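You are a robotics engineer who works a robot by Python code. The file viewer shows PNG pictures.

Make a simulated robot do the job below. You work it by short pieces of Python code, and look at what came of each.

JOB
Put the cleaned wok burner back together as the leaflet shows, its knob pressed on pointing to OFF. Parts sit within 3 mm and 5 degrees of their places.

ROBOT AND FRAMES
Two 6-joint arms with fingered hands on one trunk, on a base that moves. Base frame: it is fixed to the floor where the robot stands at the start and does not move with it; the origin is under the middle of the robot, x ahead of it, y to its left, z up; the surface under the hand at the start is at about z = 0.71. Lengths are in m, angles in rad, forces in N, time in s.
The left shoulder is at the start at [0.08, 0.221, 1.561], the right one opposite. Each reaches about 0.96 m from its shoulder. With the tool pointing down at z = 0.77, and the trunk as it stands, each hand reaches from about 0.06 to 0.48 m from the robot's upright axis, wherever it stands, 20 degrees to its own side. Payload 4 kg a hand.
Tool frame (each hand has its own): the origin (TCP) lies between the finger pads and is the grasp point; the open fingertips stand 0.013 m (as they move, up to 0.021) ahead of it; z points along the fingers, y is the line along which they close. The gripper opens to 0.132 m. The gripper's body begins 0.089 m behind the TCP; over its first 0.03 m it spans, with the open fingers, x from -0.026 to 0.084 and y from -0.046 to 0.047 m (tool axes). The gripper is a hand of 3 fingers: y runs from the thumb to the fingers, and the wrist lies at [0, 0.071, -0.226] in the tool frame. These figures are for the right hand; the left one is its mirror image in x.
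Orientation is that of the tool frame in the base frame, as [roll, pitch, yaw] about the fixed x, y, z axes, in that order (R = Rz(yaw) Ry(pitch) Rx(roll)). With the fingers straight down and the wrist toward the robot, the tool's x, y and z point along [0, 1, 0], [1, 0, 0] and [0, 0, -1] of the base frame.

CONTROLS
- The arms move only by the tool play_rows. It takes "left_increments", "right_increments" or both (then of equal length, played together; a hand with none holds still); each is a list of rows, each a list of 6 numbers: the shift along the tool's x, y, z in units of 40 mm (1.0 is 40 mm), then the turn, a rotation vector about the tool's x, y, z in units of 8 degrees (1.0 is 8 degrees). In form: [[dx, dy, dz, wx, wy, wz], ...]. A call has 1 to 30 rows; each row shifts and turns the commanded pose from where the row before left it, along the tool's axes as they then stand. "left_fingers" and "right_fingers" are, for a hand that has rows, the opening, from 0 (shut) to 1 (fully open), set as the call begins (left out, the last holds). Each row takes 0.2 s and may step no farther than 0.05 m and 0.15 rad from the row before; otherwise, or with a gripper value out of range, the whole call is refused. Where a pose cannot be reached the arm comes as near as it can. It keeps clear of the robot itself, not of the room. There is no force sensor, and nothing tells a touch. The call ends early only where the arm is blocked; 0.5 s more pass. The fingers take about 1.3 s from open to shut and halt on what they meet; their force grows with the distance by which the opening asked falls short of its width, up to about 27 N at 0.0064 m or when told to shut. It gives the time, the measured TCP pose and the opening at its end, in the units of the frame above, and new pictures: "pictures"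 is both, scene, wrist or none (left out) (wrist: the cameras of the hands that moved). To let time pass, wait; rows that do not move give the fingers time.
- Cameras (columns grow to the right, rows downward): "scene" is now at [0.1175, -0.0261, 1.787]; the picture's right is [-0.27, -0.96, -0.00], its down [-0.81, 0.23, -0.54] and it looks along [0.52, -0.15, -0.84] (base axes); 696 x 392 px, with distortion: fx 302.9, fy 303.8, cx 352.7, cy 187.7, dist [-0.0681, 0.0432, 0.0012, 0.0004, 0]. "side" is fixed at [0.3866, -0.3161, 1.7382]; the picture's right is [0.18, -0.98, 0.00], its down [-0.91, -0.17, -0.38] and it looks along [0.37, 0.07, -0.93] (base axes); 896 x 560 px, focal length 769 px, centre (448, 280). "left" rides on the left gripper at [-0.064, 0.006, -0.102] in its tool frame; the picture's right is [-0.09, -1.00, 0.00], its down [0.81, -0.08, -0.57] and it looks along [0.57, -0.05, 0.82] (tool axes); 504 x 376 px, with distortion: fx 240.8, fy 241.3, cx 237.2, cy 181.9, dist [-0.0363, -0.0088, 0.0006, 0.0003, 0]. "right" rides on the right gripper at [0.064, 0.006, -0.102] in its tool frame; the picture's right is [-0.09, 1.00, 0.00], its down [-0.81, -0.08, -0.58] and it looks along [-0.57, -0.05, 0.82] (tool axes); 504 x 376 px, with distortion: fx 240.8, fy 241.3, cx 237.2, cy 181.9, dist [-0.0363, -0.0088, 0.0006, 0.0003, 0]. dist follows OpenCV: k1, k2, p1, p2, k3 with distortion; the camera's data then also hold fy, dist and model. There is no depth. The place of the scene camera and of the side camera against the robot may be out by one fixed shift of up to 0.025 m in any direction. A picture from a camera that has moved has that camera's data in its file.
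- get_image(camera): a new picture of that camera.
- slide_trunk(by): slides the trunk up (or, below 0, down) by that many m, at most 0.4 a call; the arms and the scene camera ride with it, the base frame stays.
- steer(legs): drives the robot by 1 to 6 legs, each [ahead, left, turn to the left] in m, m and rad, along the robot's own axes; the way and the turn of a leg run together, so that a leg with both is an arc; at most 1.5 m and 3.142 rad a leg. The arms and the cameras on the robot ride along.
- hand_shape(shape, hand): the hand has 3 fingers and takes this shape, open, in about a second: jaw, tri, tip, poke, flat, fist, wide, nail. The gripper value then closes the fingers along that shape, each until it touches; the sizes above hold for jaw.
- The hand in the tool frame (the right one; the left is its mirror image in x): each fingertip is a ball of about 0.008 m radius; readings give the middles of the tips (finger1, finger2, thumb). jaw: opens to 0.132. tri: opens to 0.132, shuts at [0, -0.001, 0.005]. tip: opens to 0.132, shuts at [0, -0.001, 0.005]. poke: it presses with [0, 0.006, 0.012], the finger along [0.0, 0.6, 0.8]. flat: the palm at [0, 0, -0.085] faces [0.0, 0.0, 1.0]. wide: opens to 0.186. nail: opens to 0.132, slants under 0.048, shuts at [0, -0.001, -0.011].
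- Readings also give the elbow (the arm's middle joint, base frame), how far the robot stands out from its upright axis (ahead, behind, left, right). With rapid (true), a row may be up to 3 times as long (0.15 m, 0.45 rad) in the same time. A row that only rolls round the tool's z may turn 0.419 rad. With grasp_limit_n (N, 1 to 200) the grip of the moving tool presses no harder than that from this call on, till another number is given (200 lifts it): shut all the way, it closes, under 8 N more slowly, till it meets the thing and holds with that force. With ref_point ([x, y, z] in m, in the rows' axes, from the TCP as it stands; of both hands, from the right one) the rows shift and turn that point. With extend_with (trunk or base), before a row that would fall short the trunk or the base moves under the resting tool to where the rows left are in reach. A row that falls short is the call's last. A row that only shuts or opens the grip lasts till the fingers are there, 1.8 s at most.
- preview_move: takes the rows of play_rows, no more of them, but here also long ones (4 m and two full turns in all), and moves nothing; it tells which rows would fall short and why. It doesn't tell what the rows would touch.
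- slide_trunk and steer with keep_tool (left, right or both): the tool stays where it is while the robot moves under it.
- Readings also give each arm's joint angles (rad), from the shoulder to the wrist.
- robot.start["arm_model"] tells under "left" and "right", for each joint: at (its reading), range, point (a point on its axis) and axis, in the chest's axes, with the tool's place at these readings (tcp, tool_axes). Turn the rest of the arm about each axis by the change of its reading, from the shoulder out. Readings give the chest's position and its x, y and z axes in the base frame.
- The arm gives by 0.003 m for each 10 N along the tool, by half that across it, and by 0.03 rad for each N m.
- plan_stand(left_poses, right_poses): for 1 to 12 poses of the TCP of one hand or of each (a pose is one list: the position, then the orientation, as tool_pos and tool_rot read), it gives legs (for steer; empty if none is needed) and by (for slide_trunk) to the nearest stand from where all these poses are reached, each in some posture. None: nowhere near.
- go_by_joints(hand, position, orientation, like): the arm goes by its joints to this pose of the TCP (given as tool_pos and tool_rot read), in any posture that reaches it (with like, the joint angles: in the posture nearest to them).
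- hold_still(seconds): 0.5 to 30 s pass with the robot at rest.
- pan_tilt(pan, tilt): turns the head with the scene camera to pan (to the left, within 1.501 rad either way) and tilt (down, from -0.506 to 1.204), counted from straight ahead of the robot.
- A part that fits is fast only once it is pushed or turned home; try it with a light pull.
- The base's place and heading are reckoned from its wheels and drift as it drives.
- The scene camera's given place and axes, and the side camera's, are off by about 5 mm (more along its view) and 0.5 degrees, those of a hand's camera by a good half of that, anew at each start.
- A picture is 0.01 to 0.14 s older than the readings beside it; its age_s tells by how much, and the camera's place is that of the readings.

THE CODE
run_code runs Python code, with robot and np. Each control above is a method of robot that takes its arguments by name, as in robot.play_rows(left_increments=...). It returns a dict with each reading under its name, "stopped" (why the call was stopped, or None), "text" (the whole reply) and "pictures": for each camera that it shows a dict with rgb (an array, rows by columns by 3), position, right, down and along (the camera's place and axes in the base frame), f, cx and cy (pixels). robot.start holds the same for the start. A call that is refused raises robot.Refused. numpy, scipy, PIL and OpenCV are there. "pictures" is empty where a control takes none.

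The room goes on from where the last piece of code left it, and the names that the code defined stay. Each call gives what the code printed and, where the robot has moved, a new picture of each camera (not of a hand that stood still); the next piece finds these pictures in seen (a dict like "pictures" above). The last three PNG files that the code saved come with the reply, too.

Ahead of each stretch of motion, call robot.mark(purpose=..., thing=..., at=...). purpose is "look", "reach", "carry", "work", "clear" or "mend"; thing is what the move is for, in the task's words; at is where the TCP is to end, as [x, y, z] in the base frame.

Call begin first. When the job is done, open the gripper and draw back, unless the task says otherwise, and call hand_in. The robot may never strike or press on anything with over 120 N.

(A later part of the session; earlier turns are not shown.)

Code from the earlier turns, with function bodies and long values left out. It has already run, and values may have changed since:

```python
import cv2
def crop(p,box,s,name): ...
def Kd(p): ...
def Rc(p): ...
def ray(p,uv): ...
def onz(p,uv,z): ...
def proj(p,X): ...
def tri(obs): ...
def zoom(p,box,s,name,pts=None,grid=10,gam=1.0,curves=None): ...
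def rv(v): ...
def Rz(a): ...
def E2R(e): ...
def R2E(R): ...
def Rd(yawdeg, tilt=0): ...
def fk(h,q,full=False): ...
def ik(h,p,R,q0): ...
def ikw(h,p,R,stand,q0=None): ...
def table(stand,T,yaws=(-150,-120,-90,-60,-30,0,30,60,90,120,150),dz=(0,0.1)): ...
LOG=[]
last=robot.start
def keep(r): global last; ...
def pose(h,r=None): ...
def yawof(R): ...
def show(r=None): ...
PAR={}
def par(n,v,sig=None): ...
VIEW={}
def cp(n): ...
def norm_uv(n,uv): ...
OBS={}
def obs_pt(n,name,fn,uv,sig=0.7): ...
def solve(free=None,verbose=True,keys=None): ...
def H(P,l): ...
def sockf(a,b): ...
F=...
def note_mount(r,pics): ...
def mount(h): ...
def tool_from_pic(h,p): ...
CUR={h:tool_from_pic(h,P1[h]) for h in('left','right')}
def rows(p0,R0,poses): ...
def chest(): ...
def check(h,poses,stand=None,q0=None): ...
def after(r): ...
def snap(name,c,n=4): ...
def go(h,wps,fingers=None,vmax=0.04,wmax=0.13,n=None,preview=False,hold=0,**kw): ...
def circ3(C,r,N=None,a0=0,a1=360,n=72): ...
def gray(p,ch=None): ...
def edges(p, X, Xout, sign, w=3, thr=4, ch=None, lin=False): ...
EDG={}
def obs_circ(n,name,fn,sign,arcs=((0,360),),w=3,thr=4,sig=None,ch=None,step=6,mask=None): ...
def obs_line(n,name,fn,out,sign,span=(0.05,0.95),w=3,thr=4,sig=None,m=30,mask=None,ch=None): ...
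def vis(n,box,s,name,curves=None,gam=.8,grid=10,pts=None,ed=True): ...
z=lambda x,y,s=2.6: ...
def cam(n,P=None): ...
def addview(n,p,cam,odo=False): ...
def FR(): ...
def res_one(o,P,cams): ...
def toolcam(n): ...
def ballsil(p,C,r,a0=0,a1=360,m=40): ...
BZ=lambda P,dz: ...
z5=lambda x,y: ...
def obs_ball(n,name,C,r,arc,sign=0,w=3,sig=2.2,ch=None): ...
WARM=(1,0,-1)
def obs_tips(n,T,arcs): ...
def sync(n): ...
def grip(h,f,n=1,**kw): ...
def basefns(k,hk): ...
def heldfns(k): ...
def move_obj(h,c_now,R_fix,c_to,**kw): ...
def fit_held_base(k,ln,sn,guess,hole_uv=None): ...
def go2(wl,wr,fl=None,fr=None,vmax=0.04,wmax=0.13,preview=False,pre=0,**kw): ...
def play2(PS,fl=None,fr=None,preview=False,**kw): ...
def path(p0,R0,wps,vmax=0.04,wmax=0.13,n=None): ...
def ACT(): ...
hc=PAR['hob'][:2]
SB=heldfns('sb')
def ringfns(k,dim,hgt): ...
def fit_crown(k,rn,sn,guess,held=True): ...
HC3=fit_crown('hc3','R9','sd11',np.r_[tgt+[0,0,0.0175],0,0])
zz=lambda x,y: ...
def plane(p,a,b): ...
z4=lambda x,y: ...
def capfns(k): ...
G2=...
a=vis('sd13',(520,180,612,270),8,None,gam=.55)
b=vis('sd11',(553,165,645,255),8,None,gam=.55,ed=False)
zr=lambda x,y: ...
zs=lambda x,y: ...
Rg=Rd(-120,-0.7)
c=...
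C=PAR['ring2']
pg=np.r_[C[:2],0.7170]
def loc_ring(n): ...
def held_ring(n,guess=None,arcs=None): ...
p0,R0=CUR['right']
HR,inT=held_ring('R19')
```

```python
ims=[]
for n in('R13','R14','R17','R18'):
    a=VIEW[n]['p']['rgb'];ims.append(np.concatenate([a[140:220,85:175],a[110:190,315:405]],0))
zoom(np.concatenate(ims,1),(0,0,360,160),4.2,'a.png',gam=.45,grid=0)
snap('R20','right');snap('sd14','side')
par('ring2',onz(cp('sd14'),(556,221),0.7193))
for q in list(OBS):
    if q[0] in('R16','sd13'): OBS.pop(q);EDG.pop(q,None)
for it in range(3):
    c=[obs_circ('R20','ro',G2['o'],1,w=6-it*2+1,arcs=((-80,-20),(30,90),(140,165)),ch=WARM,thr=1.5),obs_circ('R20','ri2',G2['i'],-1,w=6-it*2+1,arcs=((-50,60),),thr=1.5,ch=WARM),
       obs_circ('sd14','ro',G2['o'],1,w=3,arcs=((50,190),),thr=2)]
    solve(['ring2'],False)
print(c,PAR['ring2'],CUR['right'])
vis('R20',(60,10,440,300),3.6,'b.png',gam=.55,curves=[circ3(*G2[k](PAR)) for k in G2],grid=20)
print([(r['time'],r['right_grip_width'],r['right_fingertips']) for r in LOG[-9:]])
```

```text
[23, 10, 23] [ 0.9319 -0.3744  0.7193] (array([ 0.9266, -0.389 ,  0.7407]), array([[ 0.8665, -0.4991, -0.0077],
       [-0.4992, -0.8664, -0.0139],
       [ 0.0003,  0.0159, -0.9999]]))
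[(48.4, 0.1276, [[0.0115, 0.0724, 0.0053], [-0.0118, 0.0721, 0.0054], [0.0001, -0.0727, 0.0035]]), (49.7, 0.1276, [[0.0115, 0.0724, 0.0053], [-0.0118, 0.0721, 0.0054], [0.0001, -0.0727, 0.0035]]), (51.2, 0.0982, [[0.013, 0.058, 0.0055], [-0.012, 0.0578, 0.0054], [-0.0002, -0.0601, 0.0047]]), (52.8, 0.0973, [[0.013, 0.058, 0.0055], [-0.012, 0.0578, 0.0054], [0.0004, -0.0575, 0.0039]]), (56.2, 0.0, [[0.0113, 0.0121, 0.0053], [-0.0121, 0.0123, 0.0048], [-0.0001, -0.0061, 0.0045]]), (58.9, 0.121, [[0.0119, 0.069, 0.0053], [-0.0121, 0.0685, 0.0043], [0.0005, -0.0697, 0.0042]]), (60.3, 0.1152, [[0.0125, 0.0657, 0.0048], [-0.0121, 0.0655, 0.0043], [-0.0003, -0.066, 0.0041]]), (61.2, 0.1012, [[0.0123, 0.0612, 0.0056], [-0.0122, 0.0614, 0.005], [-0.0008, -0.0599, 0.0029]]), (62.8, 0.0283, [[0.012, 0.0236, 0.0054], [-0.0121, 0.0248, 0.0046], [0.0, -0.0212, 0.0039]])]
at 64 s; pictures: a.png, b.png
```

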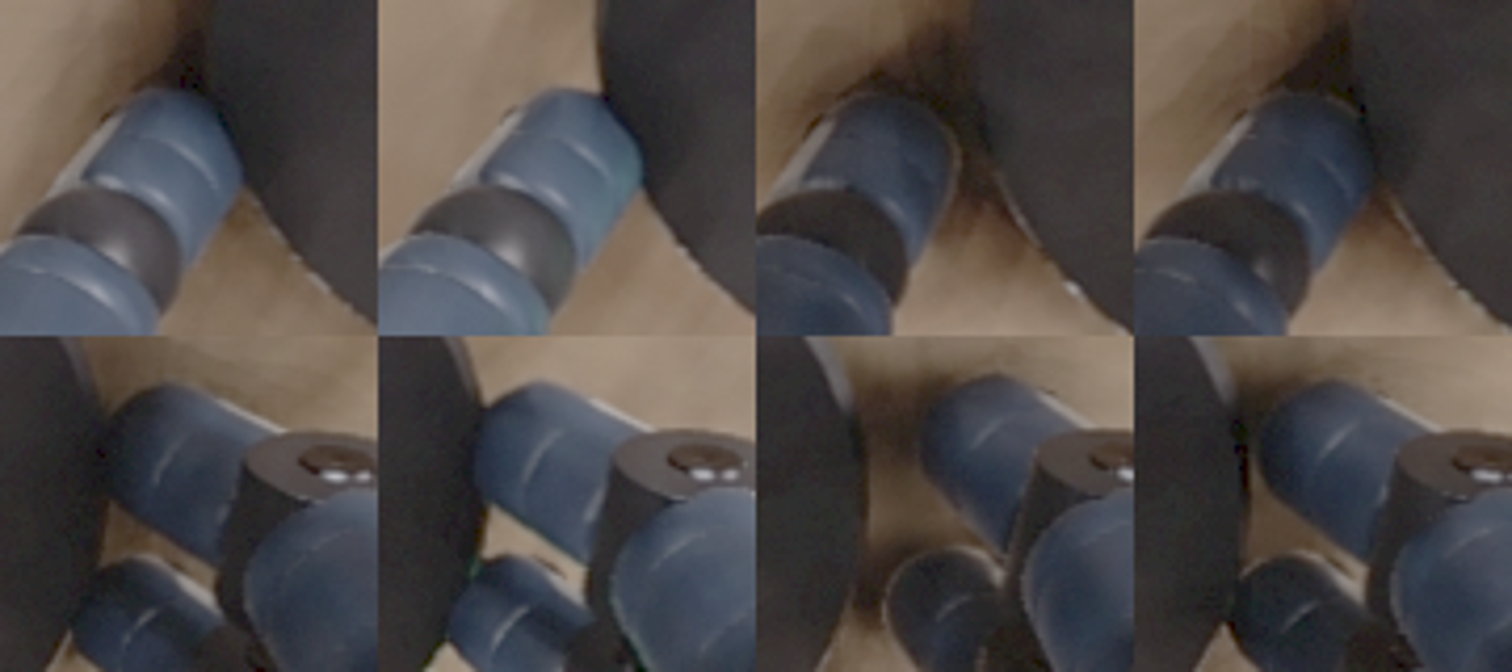

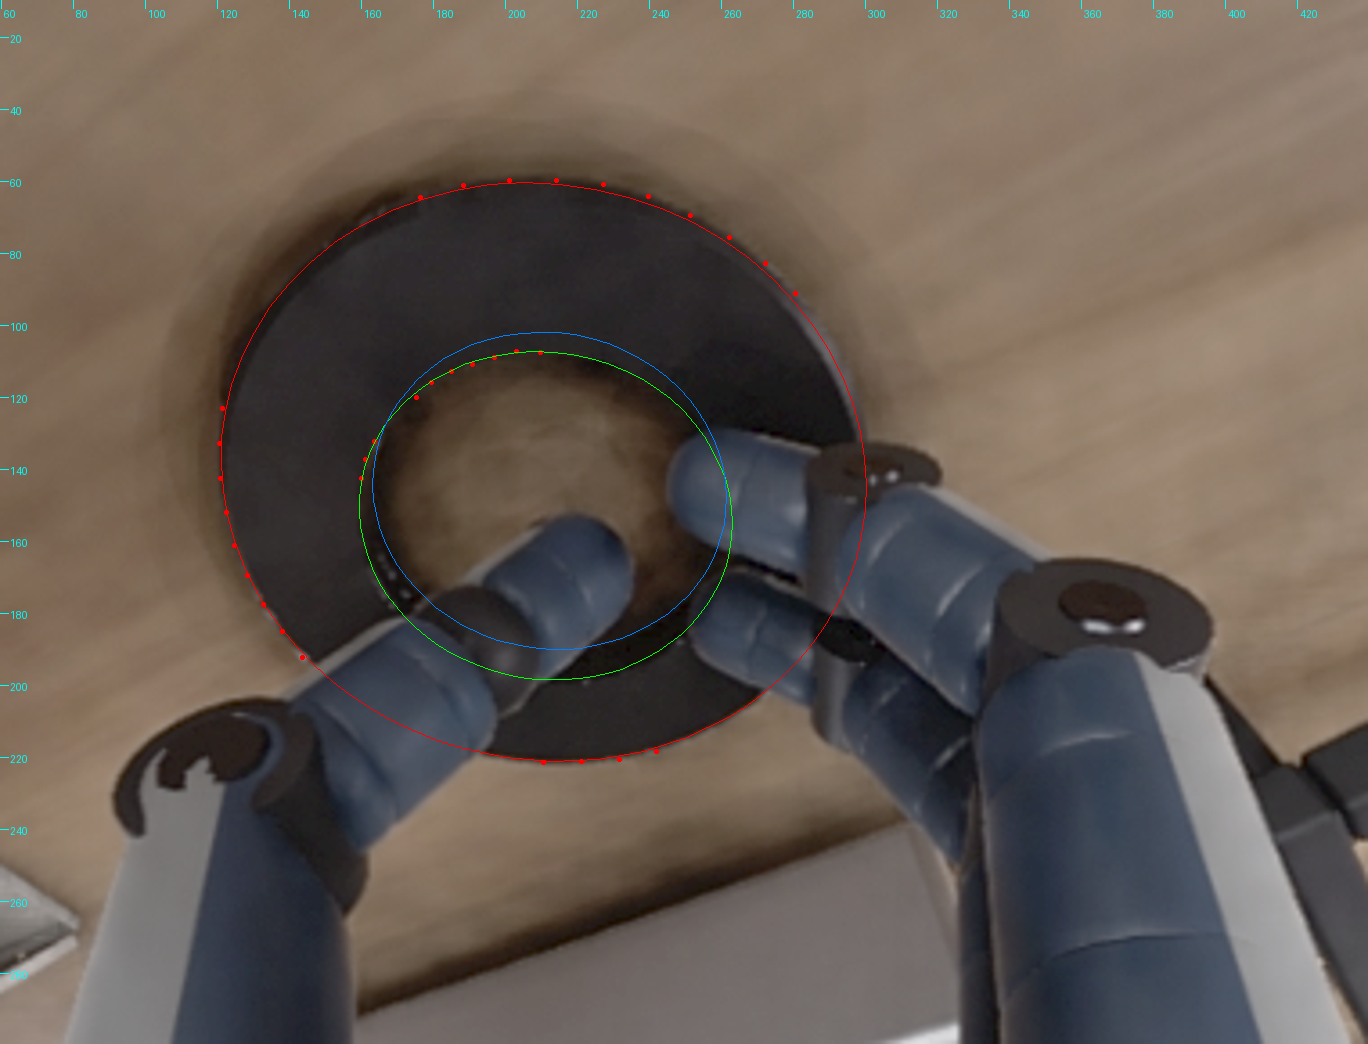

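```python
C=PAR['ring2'];Rg=Rd(-120,-0.4)
robot.mark(purpose='mend',thing='ring cap',at=[C[0],C[1],0.722])
p0,R0=CUR['right']
go('right',[(p0+[0.001,0.004,0.005],R0),([C[0],C[1],0.742],Rg)],fingers=0.89,n=5)
print(last['right_grip_width'])
snap('R21','right')
for q in list(OBS):
    if q[0] in('R20',): OBS.pop(q)
for it in range(3):
    c=[obs_circ('R21','ro',G2['o'],1,w=5-it,arcs=((-110,-75),(-30,20),(100,200)),ch=WARM,thr=1.5),obs_circ('R21','ri2',G2['i'],-1,w=5-it,arcs=((-90,30),),thr=1.5,ch=WARM)]
    solve(['ring2','v_R21'],False)
print(c,PAR['ring2'],PAR['v_R21'],sync('R21'))
C=PAR['ring2'];pg=np.r_[C[:2],0.7238]
if last['right_grip_width']>0.112:
    go('right',[(pg,Rg)],vmax=0.007)
    loc_ring('R22')
```

```text
right t 65.1 at [ 0.9317 -0.373   0.7423] yaw -119.99 z [-0.0082 -0.006  -0.9999] err mm [-0.2  1.4  0.3] w 0.1164
0.1164
[26, 14] [ 0.9293 -0.3737  0.7193] [-0.002   0.0013 -0.0017  0.0007  0.0022 -0.    ] (array([ 0.9295, -0.3716,  0.7408]), array([[ 0.866 , -0.4999, -0.0103],
       [-0.4999, -0.866 , -0.0052],
       [-0.0063,  0.0097, -0.9999]]))
right t 66.2 at [ 0.9315 -0.3762  0.7251] yaw -119.91 z [ 0.0008 -0.0092 -1.    ] err mm [ 2.2 -2.6  1.3] w 0.1165
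[27, 17] [-0.0009  0.0021 -0.0013  0.0019  0.0013 -0.0005] (array([ 0.9305, -0.3739,  0.724 ]), array([[ 0.8665, -0.4991, -0.0005],
       [-0.4991, -0.8665, -0.0073],
       [ 0.0032,  0.0066, -1.    ]])) [[0.012, 0.0661, 0.0047], [-0.0118, 0.0662, 0.0048], [0.0005, -0.0686, 0.0038]]
at 66 s; pictures: scene, right, side, a.png
```

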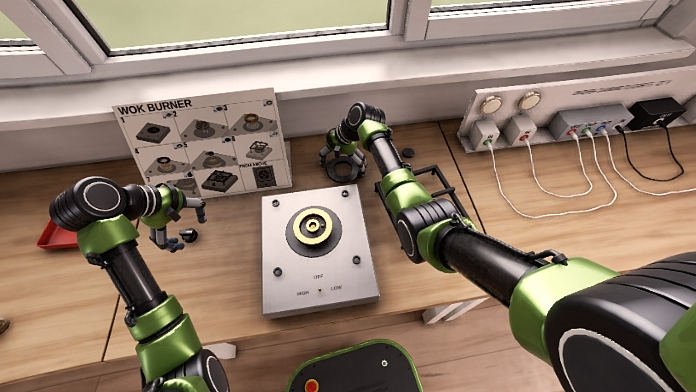

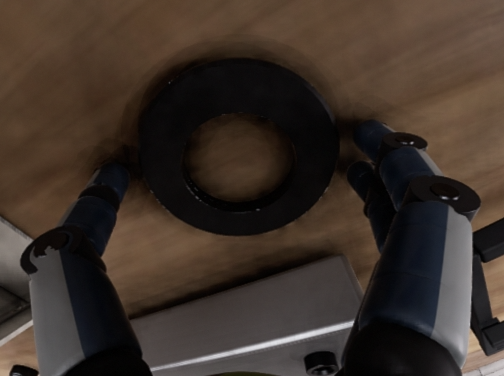

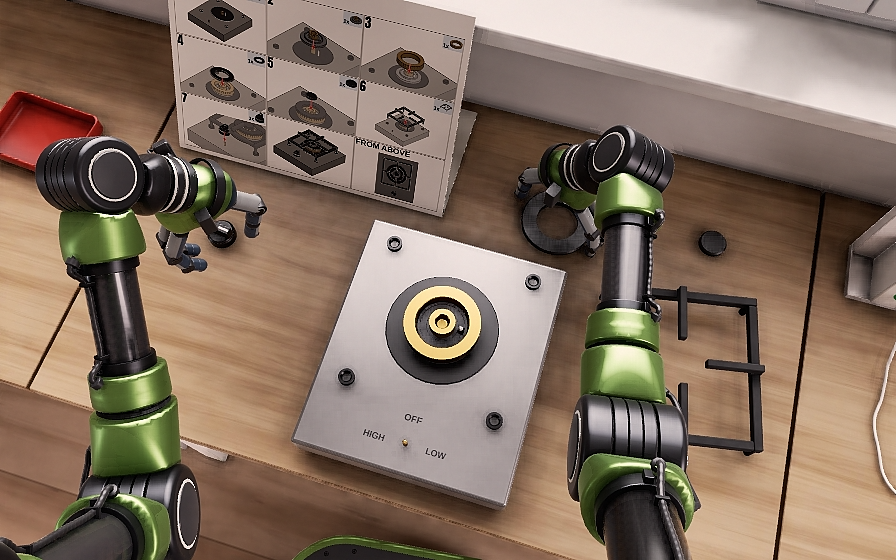

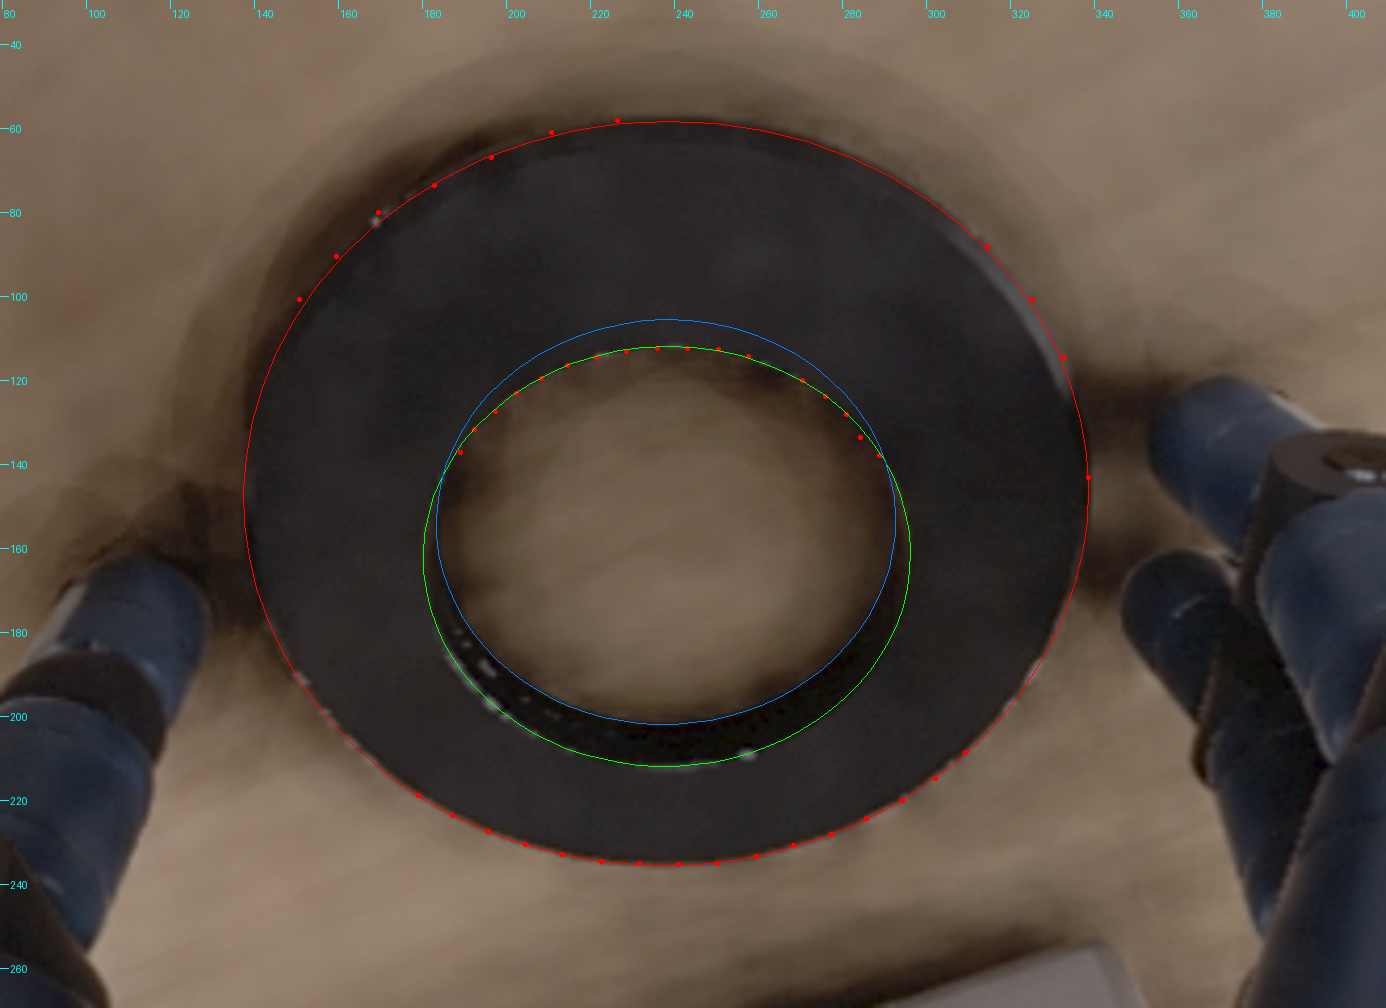

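```python
r=after(robot.play_rows(right_increments=[[-0.015,0,0.0013/0.04,0,0,0],[0]*6,[0]*6,[0]*6],right_fingers=0.0,grasp_limit_n=6,pictures='wrist'))
print(r['time'],r['right_grip_width'],r['right_fingertips'],CUR['right'][0])
def ring_in_tool(n,lifted=False):
    snap(n,'right');p0,R0=CUR['right'];par('hr',np.r_[p0-[0,0,0.003],0,0],[.01,.01,.01,.05,.05]);HR=capfns('hr');PAR['v_'+n][:]=0
    for it in range(3):
        if lifted: c=[obs_circ(n,'o',HR['o'],1,w=5-it,arcs=((-104,-64),(1,36),(96,211))),obs_circ(n,'i',HR['i'],-1,w=5-it,arcs=((-89,31),)),obs_circ(n,'ib',HR['ib'],-1,w=5-it,arcs=((96,206),))]
        else: c=[obs_circ(n,'o',HR['o'],1,w=5-it,arcs=((-110,-75),(-30,20),(100,200)),ch=WARM,thr=1.5),obs_circ(n,'i',HR['i'],-1,w=5-it,arcs=((-90,30),),thr=1.5,ch=WARM)]
        if sum(c)<15: print('ring not in hand');return None,None
        solve(['hr'],False,keys=lambda q:q[0]==n)
    for q in list(OBS):
        if q[0]==n: OBS.pop(q)
    C,_,N=HR['i'](PAR);inT=(R0.T@(C-p0),R0.T@N);print(c,'in tool mm',inT[0]*1000,inT[1],'w',last['right_grip_width'],last['right_fingertips'])
    vis(n,(80,30,410,270),4.2,'a.png',gam=.5,curves=[circ3(*HR[k](PAR)) for k in HR],grid=20)
    return HR,inT
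ring_in_tool('R23');
```

```text
67.5 0.0993 [[0.0121, 0.058, 0.0047], [-0.0125, 0.0577, 0.0045], [-0.0005, -0.0596, 0.0042]] [ 0.9307 -0.3758  0.7237]
[26, 19] in tool mm [-0.0233 -0.0402  2.289 ] [-0.0068  0.009  -0.9999] w 0.0993 [[0.0121, 0.058, 0.0047], [-0.0125, 0.0577, 0.0045], [-0.0005, -0.0596, 0.0042]]
at 68 s; pictures: scene, right, side, a.png
```

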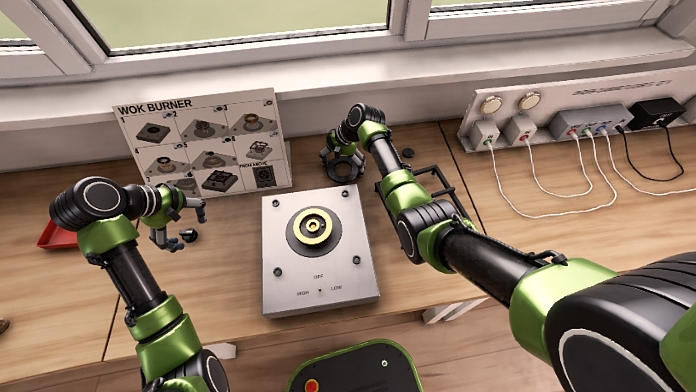

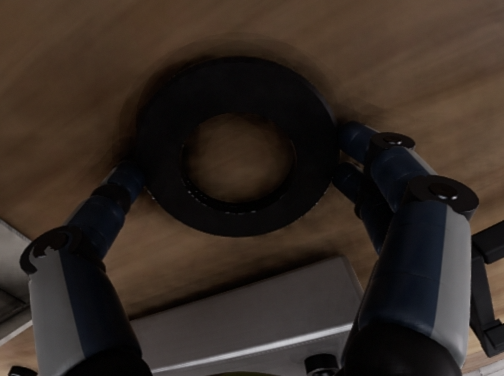

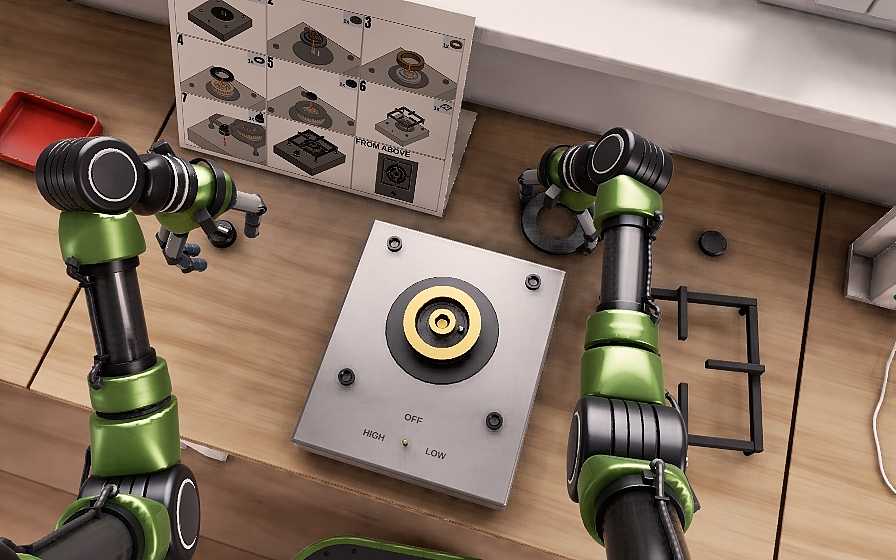

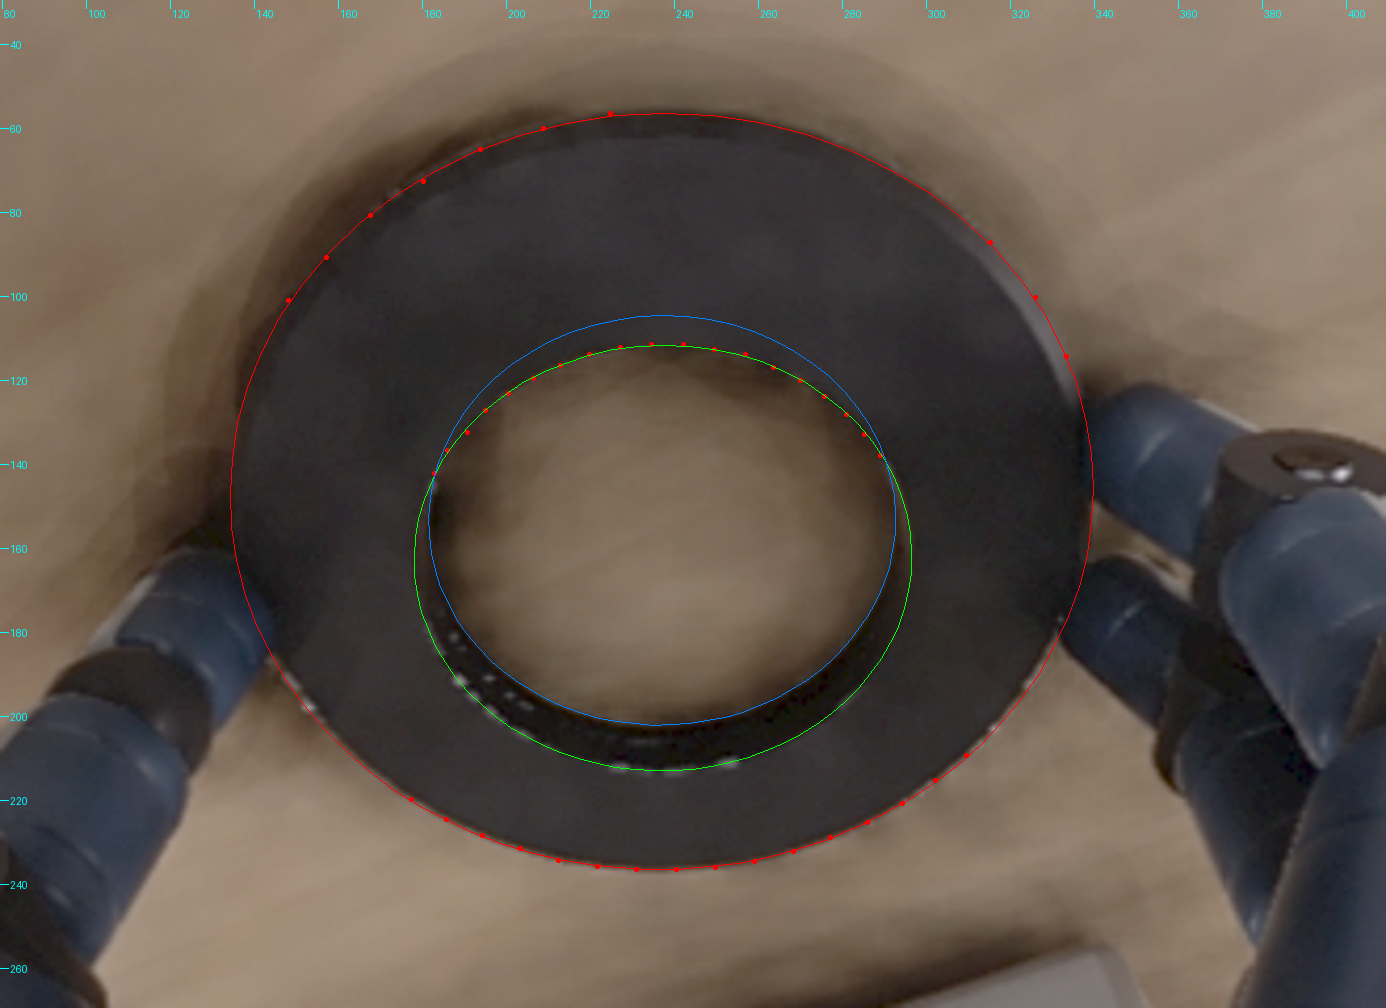

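```python
r=after(robot.play_rows(right_increments=[[0,0,0.003/0.04,0,0,0],[0,0,0.003/0.04,0,0,0],[0]*6],grasp_limit_n=8,right_fingers=0.0,pictures='wrist'))
ring_in_tool('R24');print(CUR['right'][0])
robot.mark(purpose='carry',thing='ring cap',at=[hc[0],hc[1],0.805])
r=after(robot.play_rows(right_increments=[[0,0,-d/40,0,0,0] for d in(2,2,2,2,3,4,3)],pictures='wrist'))
print(r['time'],CUR['right'][0])
HR,inT=ring_in_tool('R25',True)
ims=[]
for n in('R14','R23','R24','R25'):
    a=VIEW[n]['p']['rgb'];ims.append(np.concatenate([a[140:220,85:175],a[110:190,315:405]],0))
zoom(np.concatenate(ims,1),(0,0,360,160),4.2,'b.png',gam=.45,grid=0)
```

```text
[26, 18] in tool mm [-0.1542 -0.1089  1.5459] [-0.0097  0.0117 -0.9999] w 0.0992 [[0.0121, 0.0569, 0.0055], [-0.0125, 0.0577, 0.0045], [-0.0002, -0.058, 0.0033]]
[ 0.9309 -0.3762  0.7233]
70.2 [ 0.9314 -0.3779  0.7361]
[24, 7, 7] in tool mm [-0.5944 -0.2815  3.9522] [ 0.0119  0.0047 -0.9999] w 0.0991 [[0.0121, 0.0569, 0.0055], [-0.0125, 0.0577, 0.0045], [-0.0002, -0.058, 0.0033]]
at 70 s; pictures: scene, right, side, a.png, b.png
```

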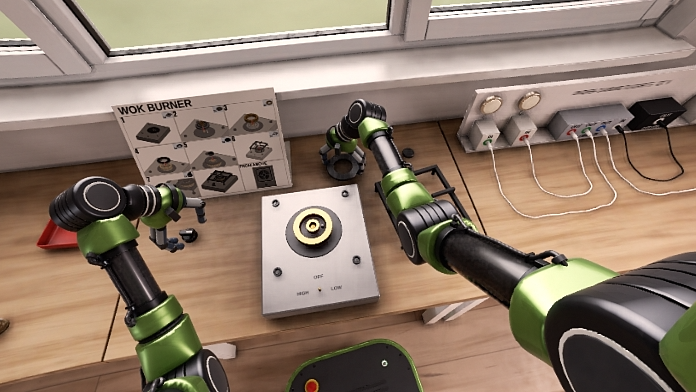

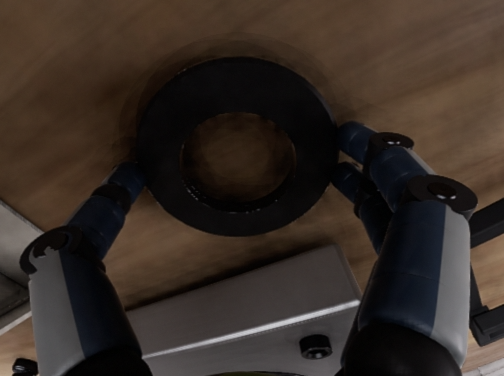

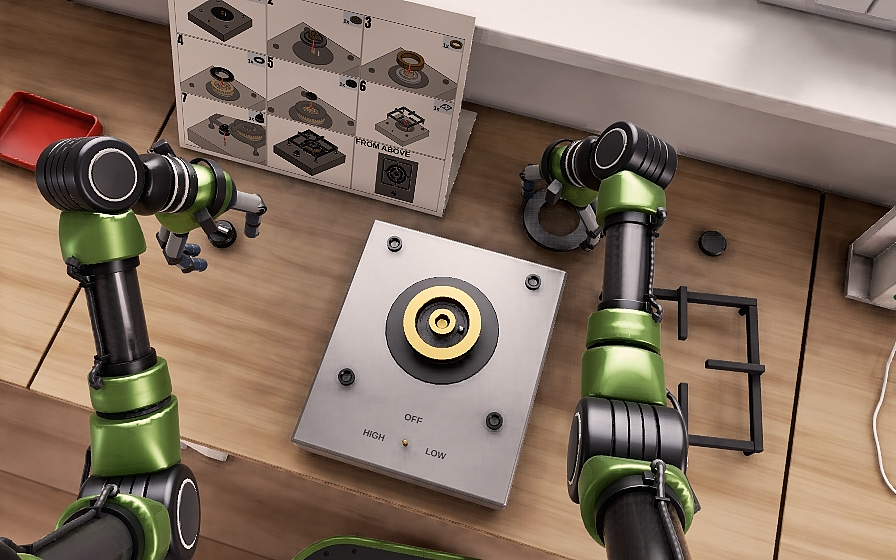

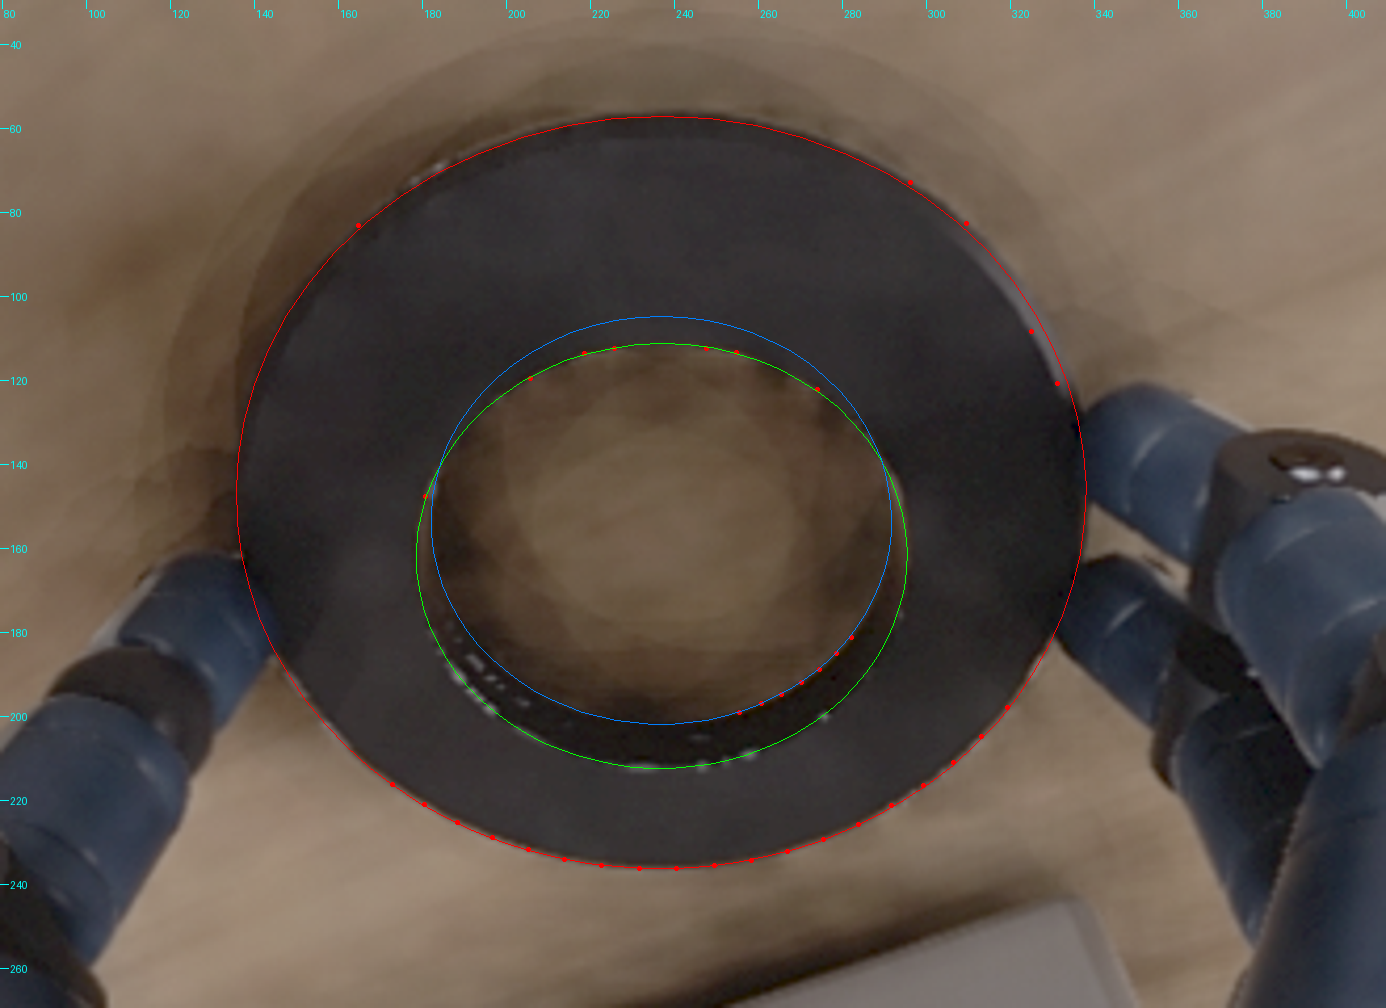

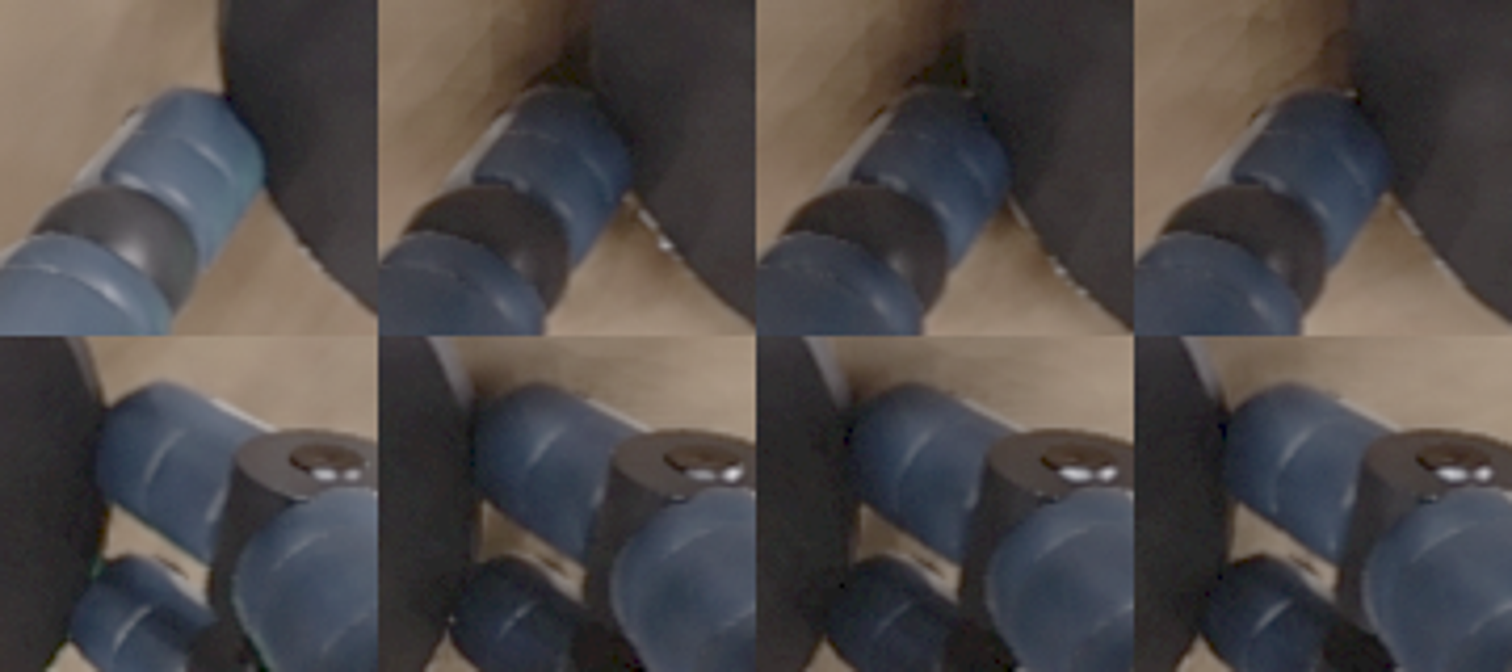

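```python
a=snap('R25b','right',8);r=after(robot.hold_still(seconds=1.5));b=snap('R26','right',8)
print(r['right_grip_width'],r['right_fingertips'])
def shift(a,b,box):
    A=np.log(gray(a)[box[1]:box[3],box[0]:box[2]]+8).astype(np.float32);B=np.log(gray(b)[box[1]:box[3],box[0]:box[2]]+8).astype(np.float32)
    M=np.eye(2,3,dtype=np.float32)
    try: cc,M=cv2.findTransformECC(A,B,M,cv2.MOTION_TRANSLATION,(3,100,1e-6),None,3)
    except Exception as e: return None
    return np.round(M[:,2],2)
for nm,box in dict(farL=(150,190,215,245),farR=(265,190,325,245),holeL=(172,170,215,215),near=(200,45,300,95),thumb=(95,165,135,215),fing=(345,115,400,160)).items():
    print(nm,shift(a,b,box),shift(VIEW['R24']['p'],a,box),shift(VIEW['R14']['p'],a,box))
```

```text
0.0991 [[0.0121, 0.0569, 0.0055], [-0.0125, 0.0577, 0.0045], [-0.0002, -0.058, 0.0033]]
farL [0.08 0.08] [ 1.33 -1.21] [-0.29  1.71]
farR [ 0.05 -0.05] [ 3.51 -4.55] [-0.22 -0.09]
holeL [ 0.07 -0.01] [ 1.73 -1.08] [ 7.87 -3.07]
near [-0.01  0.01] [-0.27 -0.03] [-0.08  3.25]
thumb [ 0.   -0.06] [0.43 0.06] [-0.88 -0.07]
fing [-0.02 -0.01] [-0.03 -0.13] [-1.38 -0.3 ]
at 72 s; pictures: scene, side
```

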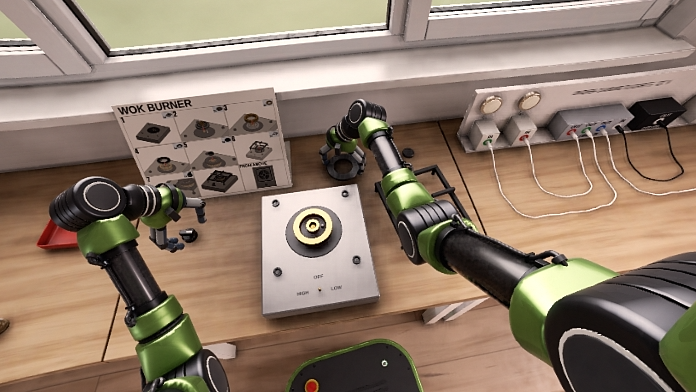

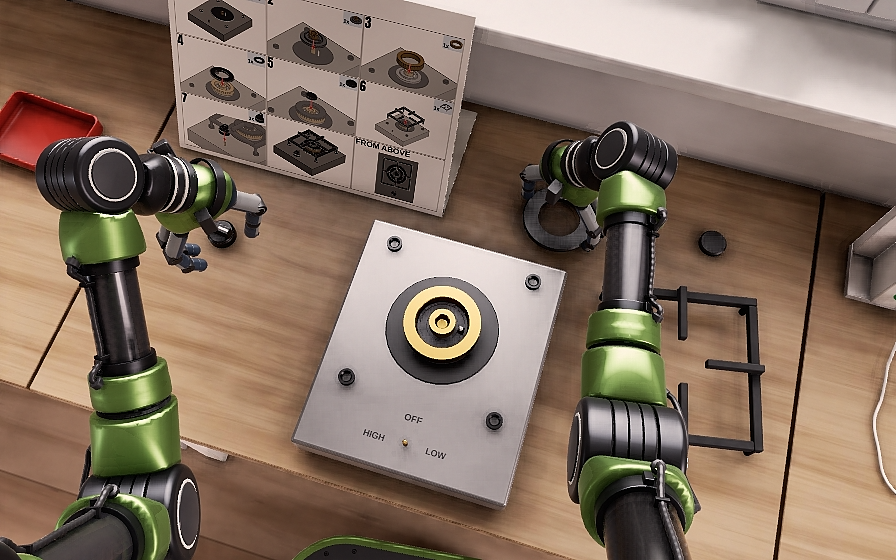

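```python
p0,R0=CUR['right'];tgt=SB['c'](PAR)[:2];Rp2=Rd(-120,-0.4)
pp=np.r_[tgt,0.820]-Rp2@np.array([-0.0004,0,0])
go('right',[([0.926,-0.373,0.772],Rp2),([0.88,-0.343,0.808],Rp2),([0.82,-0.305,0.820],Rp2),(pp,Rp2)],vmax=0.013)
snap('R27','right');snap('sd15','side');print(last['right_fingertips'])
p0,R0=CUR['right'];par('hr1',np.r_[p0+[0,0,-0.003],0,0],[.01,.01,.01,.05,.05]);HR=capfns('hr1')
vis('R27',(80,0,410,270),4.2,'b.png',gam=.55,curves=[circ3(*HR[k](PAR)) for k in HR]+[circ3(*SB['top'](PAR)),circ3(*F['disc'](PAR)),circ3(*HC3['i'](PAR))],grid=20)
```

```text
right t 77.0 at [ 0.7187 -0.2402  0.8212] yaw -120.01 z [ 0.0007 -0.009  -1.    ] err mm [-1.5  2.8  1.2] w 0.0002
[[0.0121, 0.0051, 0.0051], [-0.0121, 0.0053, 0.0043], [-0.0007, -0.0035, 0.0037]]
at 77 s; pictures: scene, right, side, b.png
```

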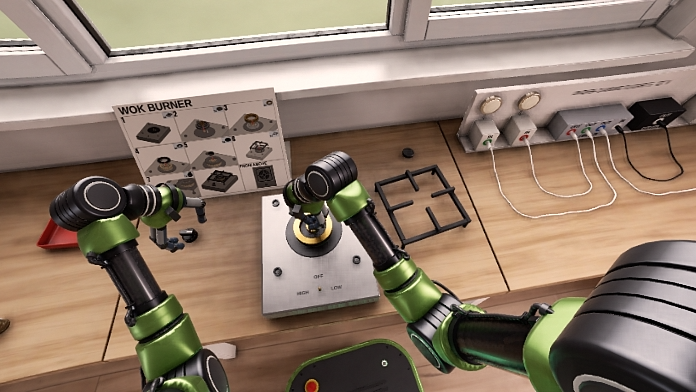

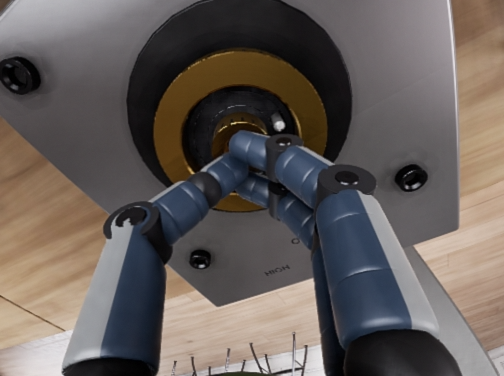

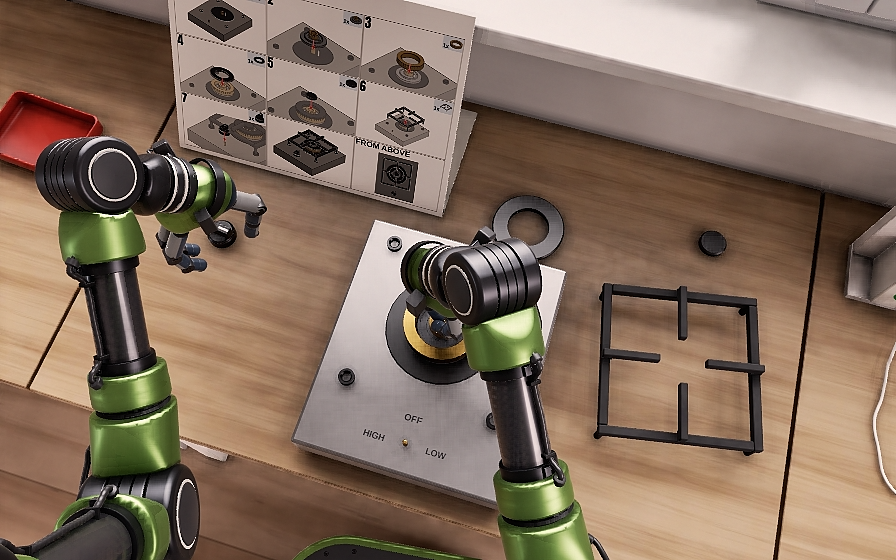

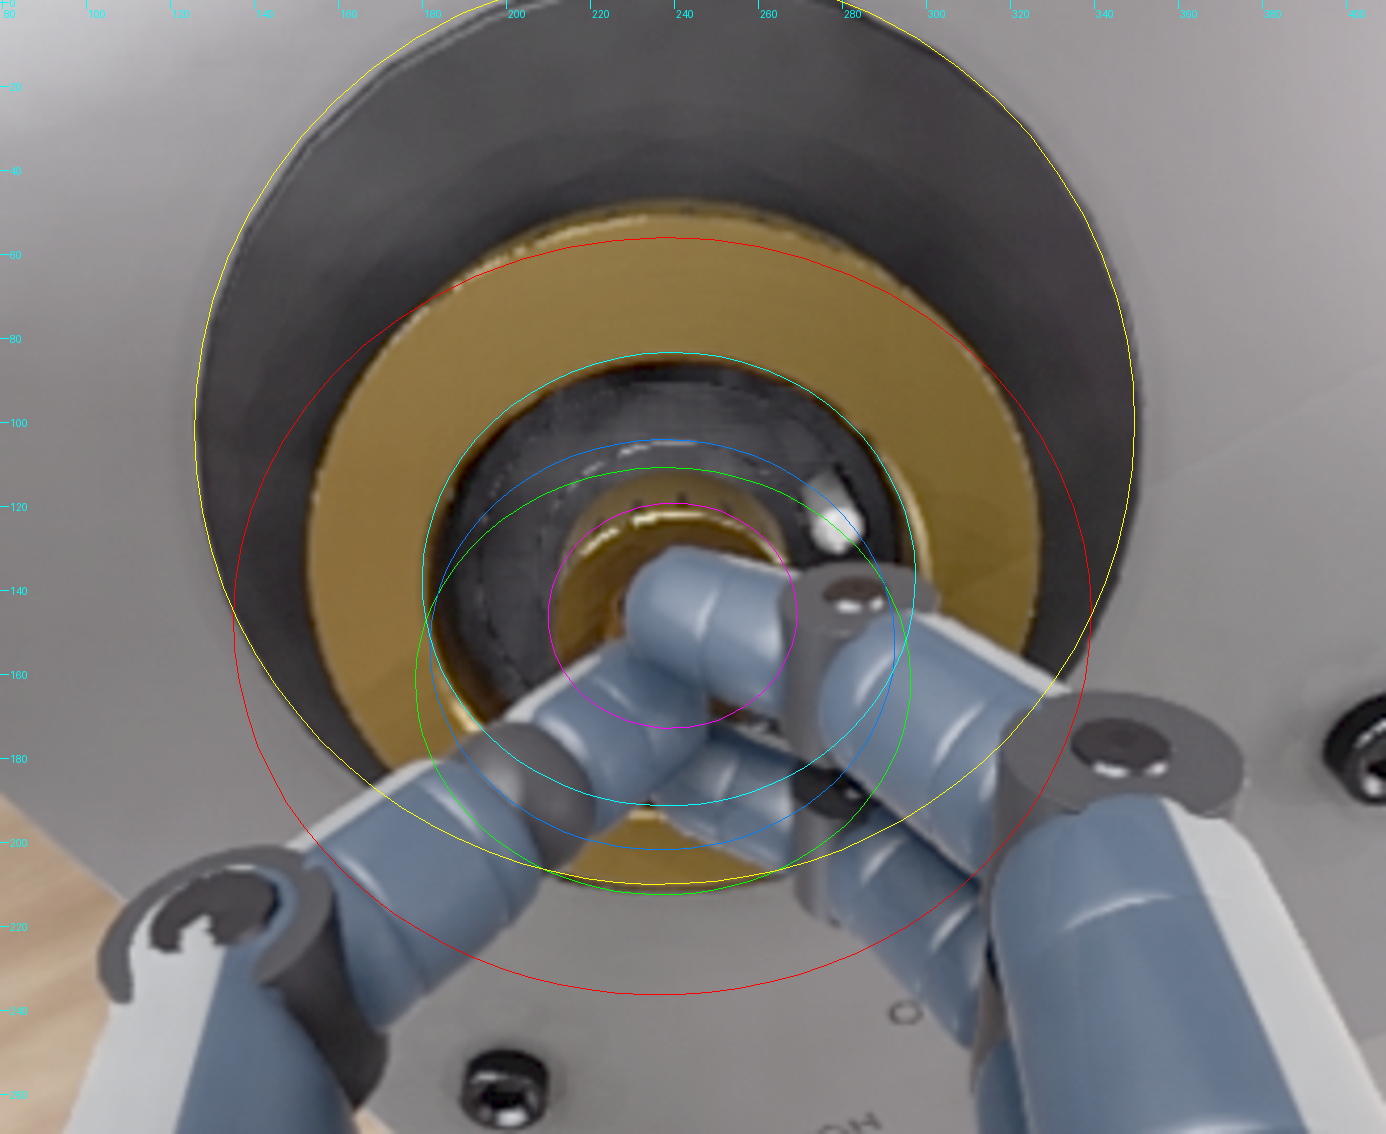

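```python
for q in list(OBS):
    if q[0] in('R21','sd14'): OBS.pop(q);EDG.pop(q,None)
par('ring2',onz(cp('sd15'),(528,227),0.7193))
for it in range(3):
    c=[obs_circ('sd15','ro',G2['o'],1,w=4-it,arcs=((-110,60),),ch=WARM,thr=2),obs_circ('sd15','ri2',G2['i'],1,w=4-it,arcs=((-90,10),))]
    solve(['ring2'],False)
print(c,PAR['ring2'])
vis('sd15',(480,180,580,275),10,'a.png',gam=.55,curves=[circ3(*G2[k](PAR)) for k in G2])
# check burner parts are undisturbed
for it in range(2):
    obs_circ('R27','disc',F['disc'],1,w=4-2*it,arcs=((-110,60),));solve(['v_R27'],False,keys=lambda q:q[0]=='R27')
OBS.pop(('R27','disc'))
vis('R27',(110,0,380,230),5,'b.png',gam=.6,curves=[circ3(*SB['top'](PAR)),circ3(*HC3['i'](PAR)),circ3(*HC3['o'](PAR))],grid=20)
```

```text
[28, 16] [ 0.9143 -0.3347  0.7193]
at 77 s; pictures: a.png, b.png
```

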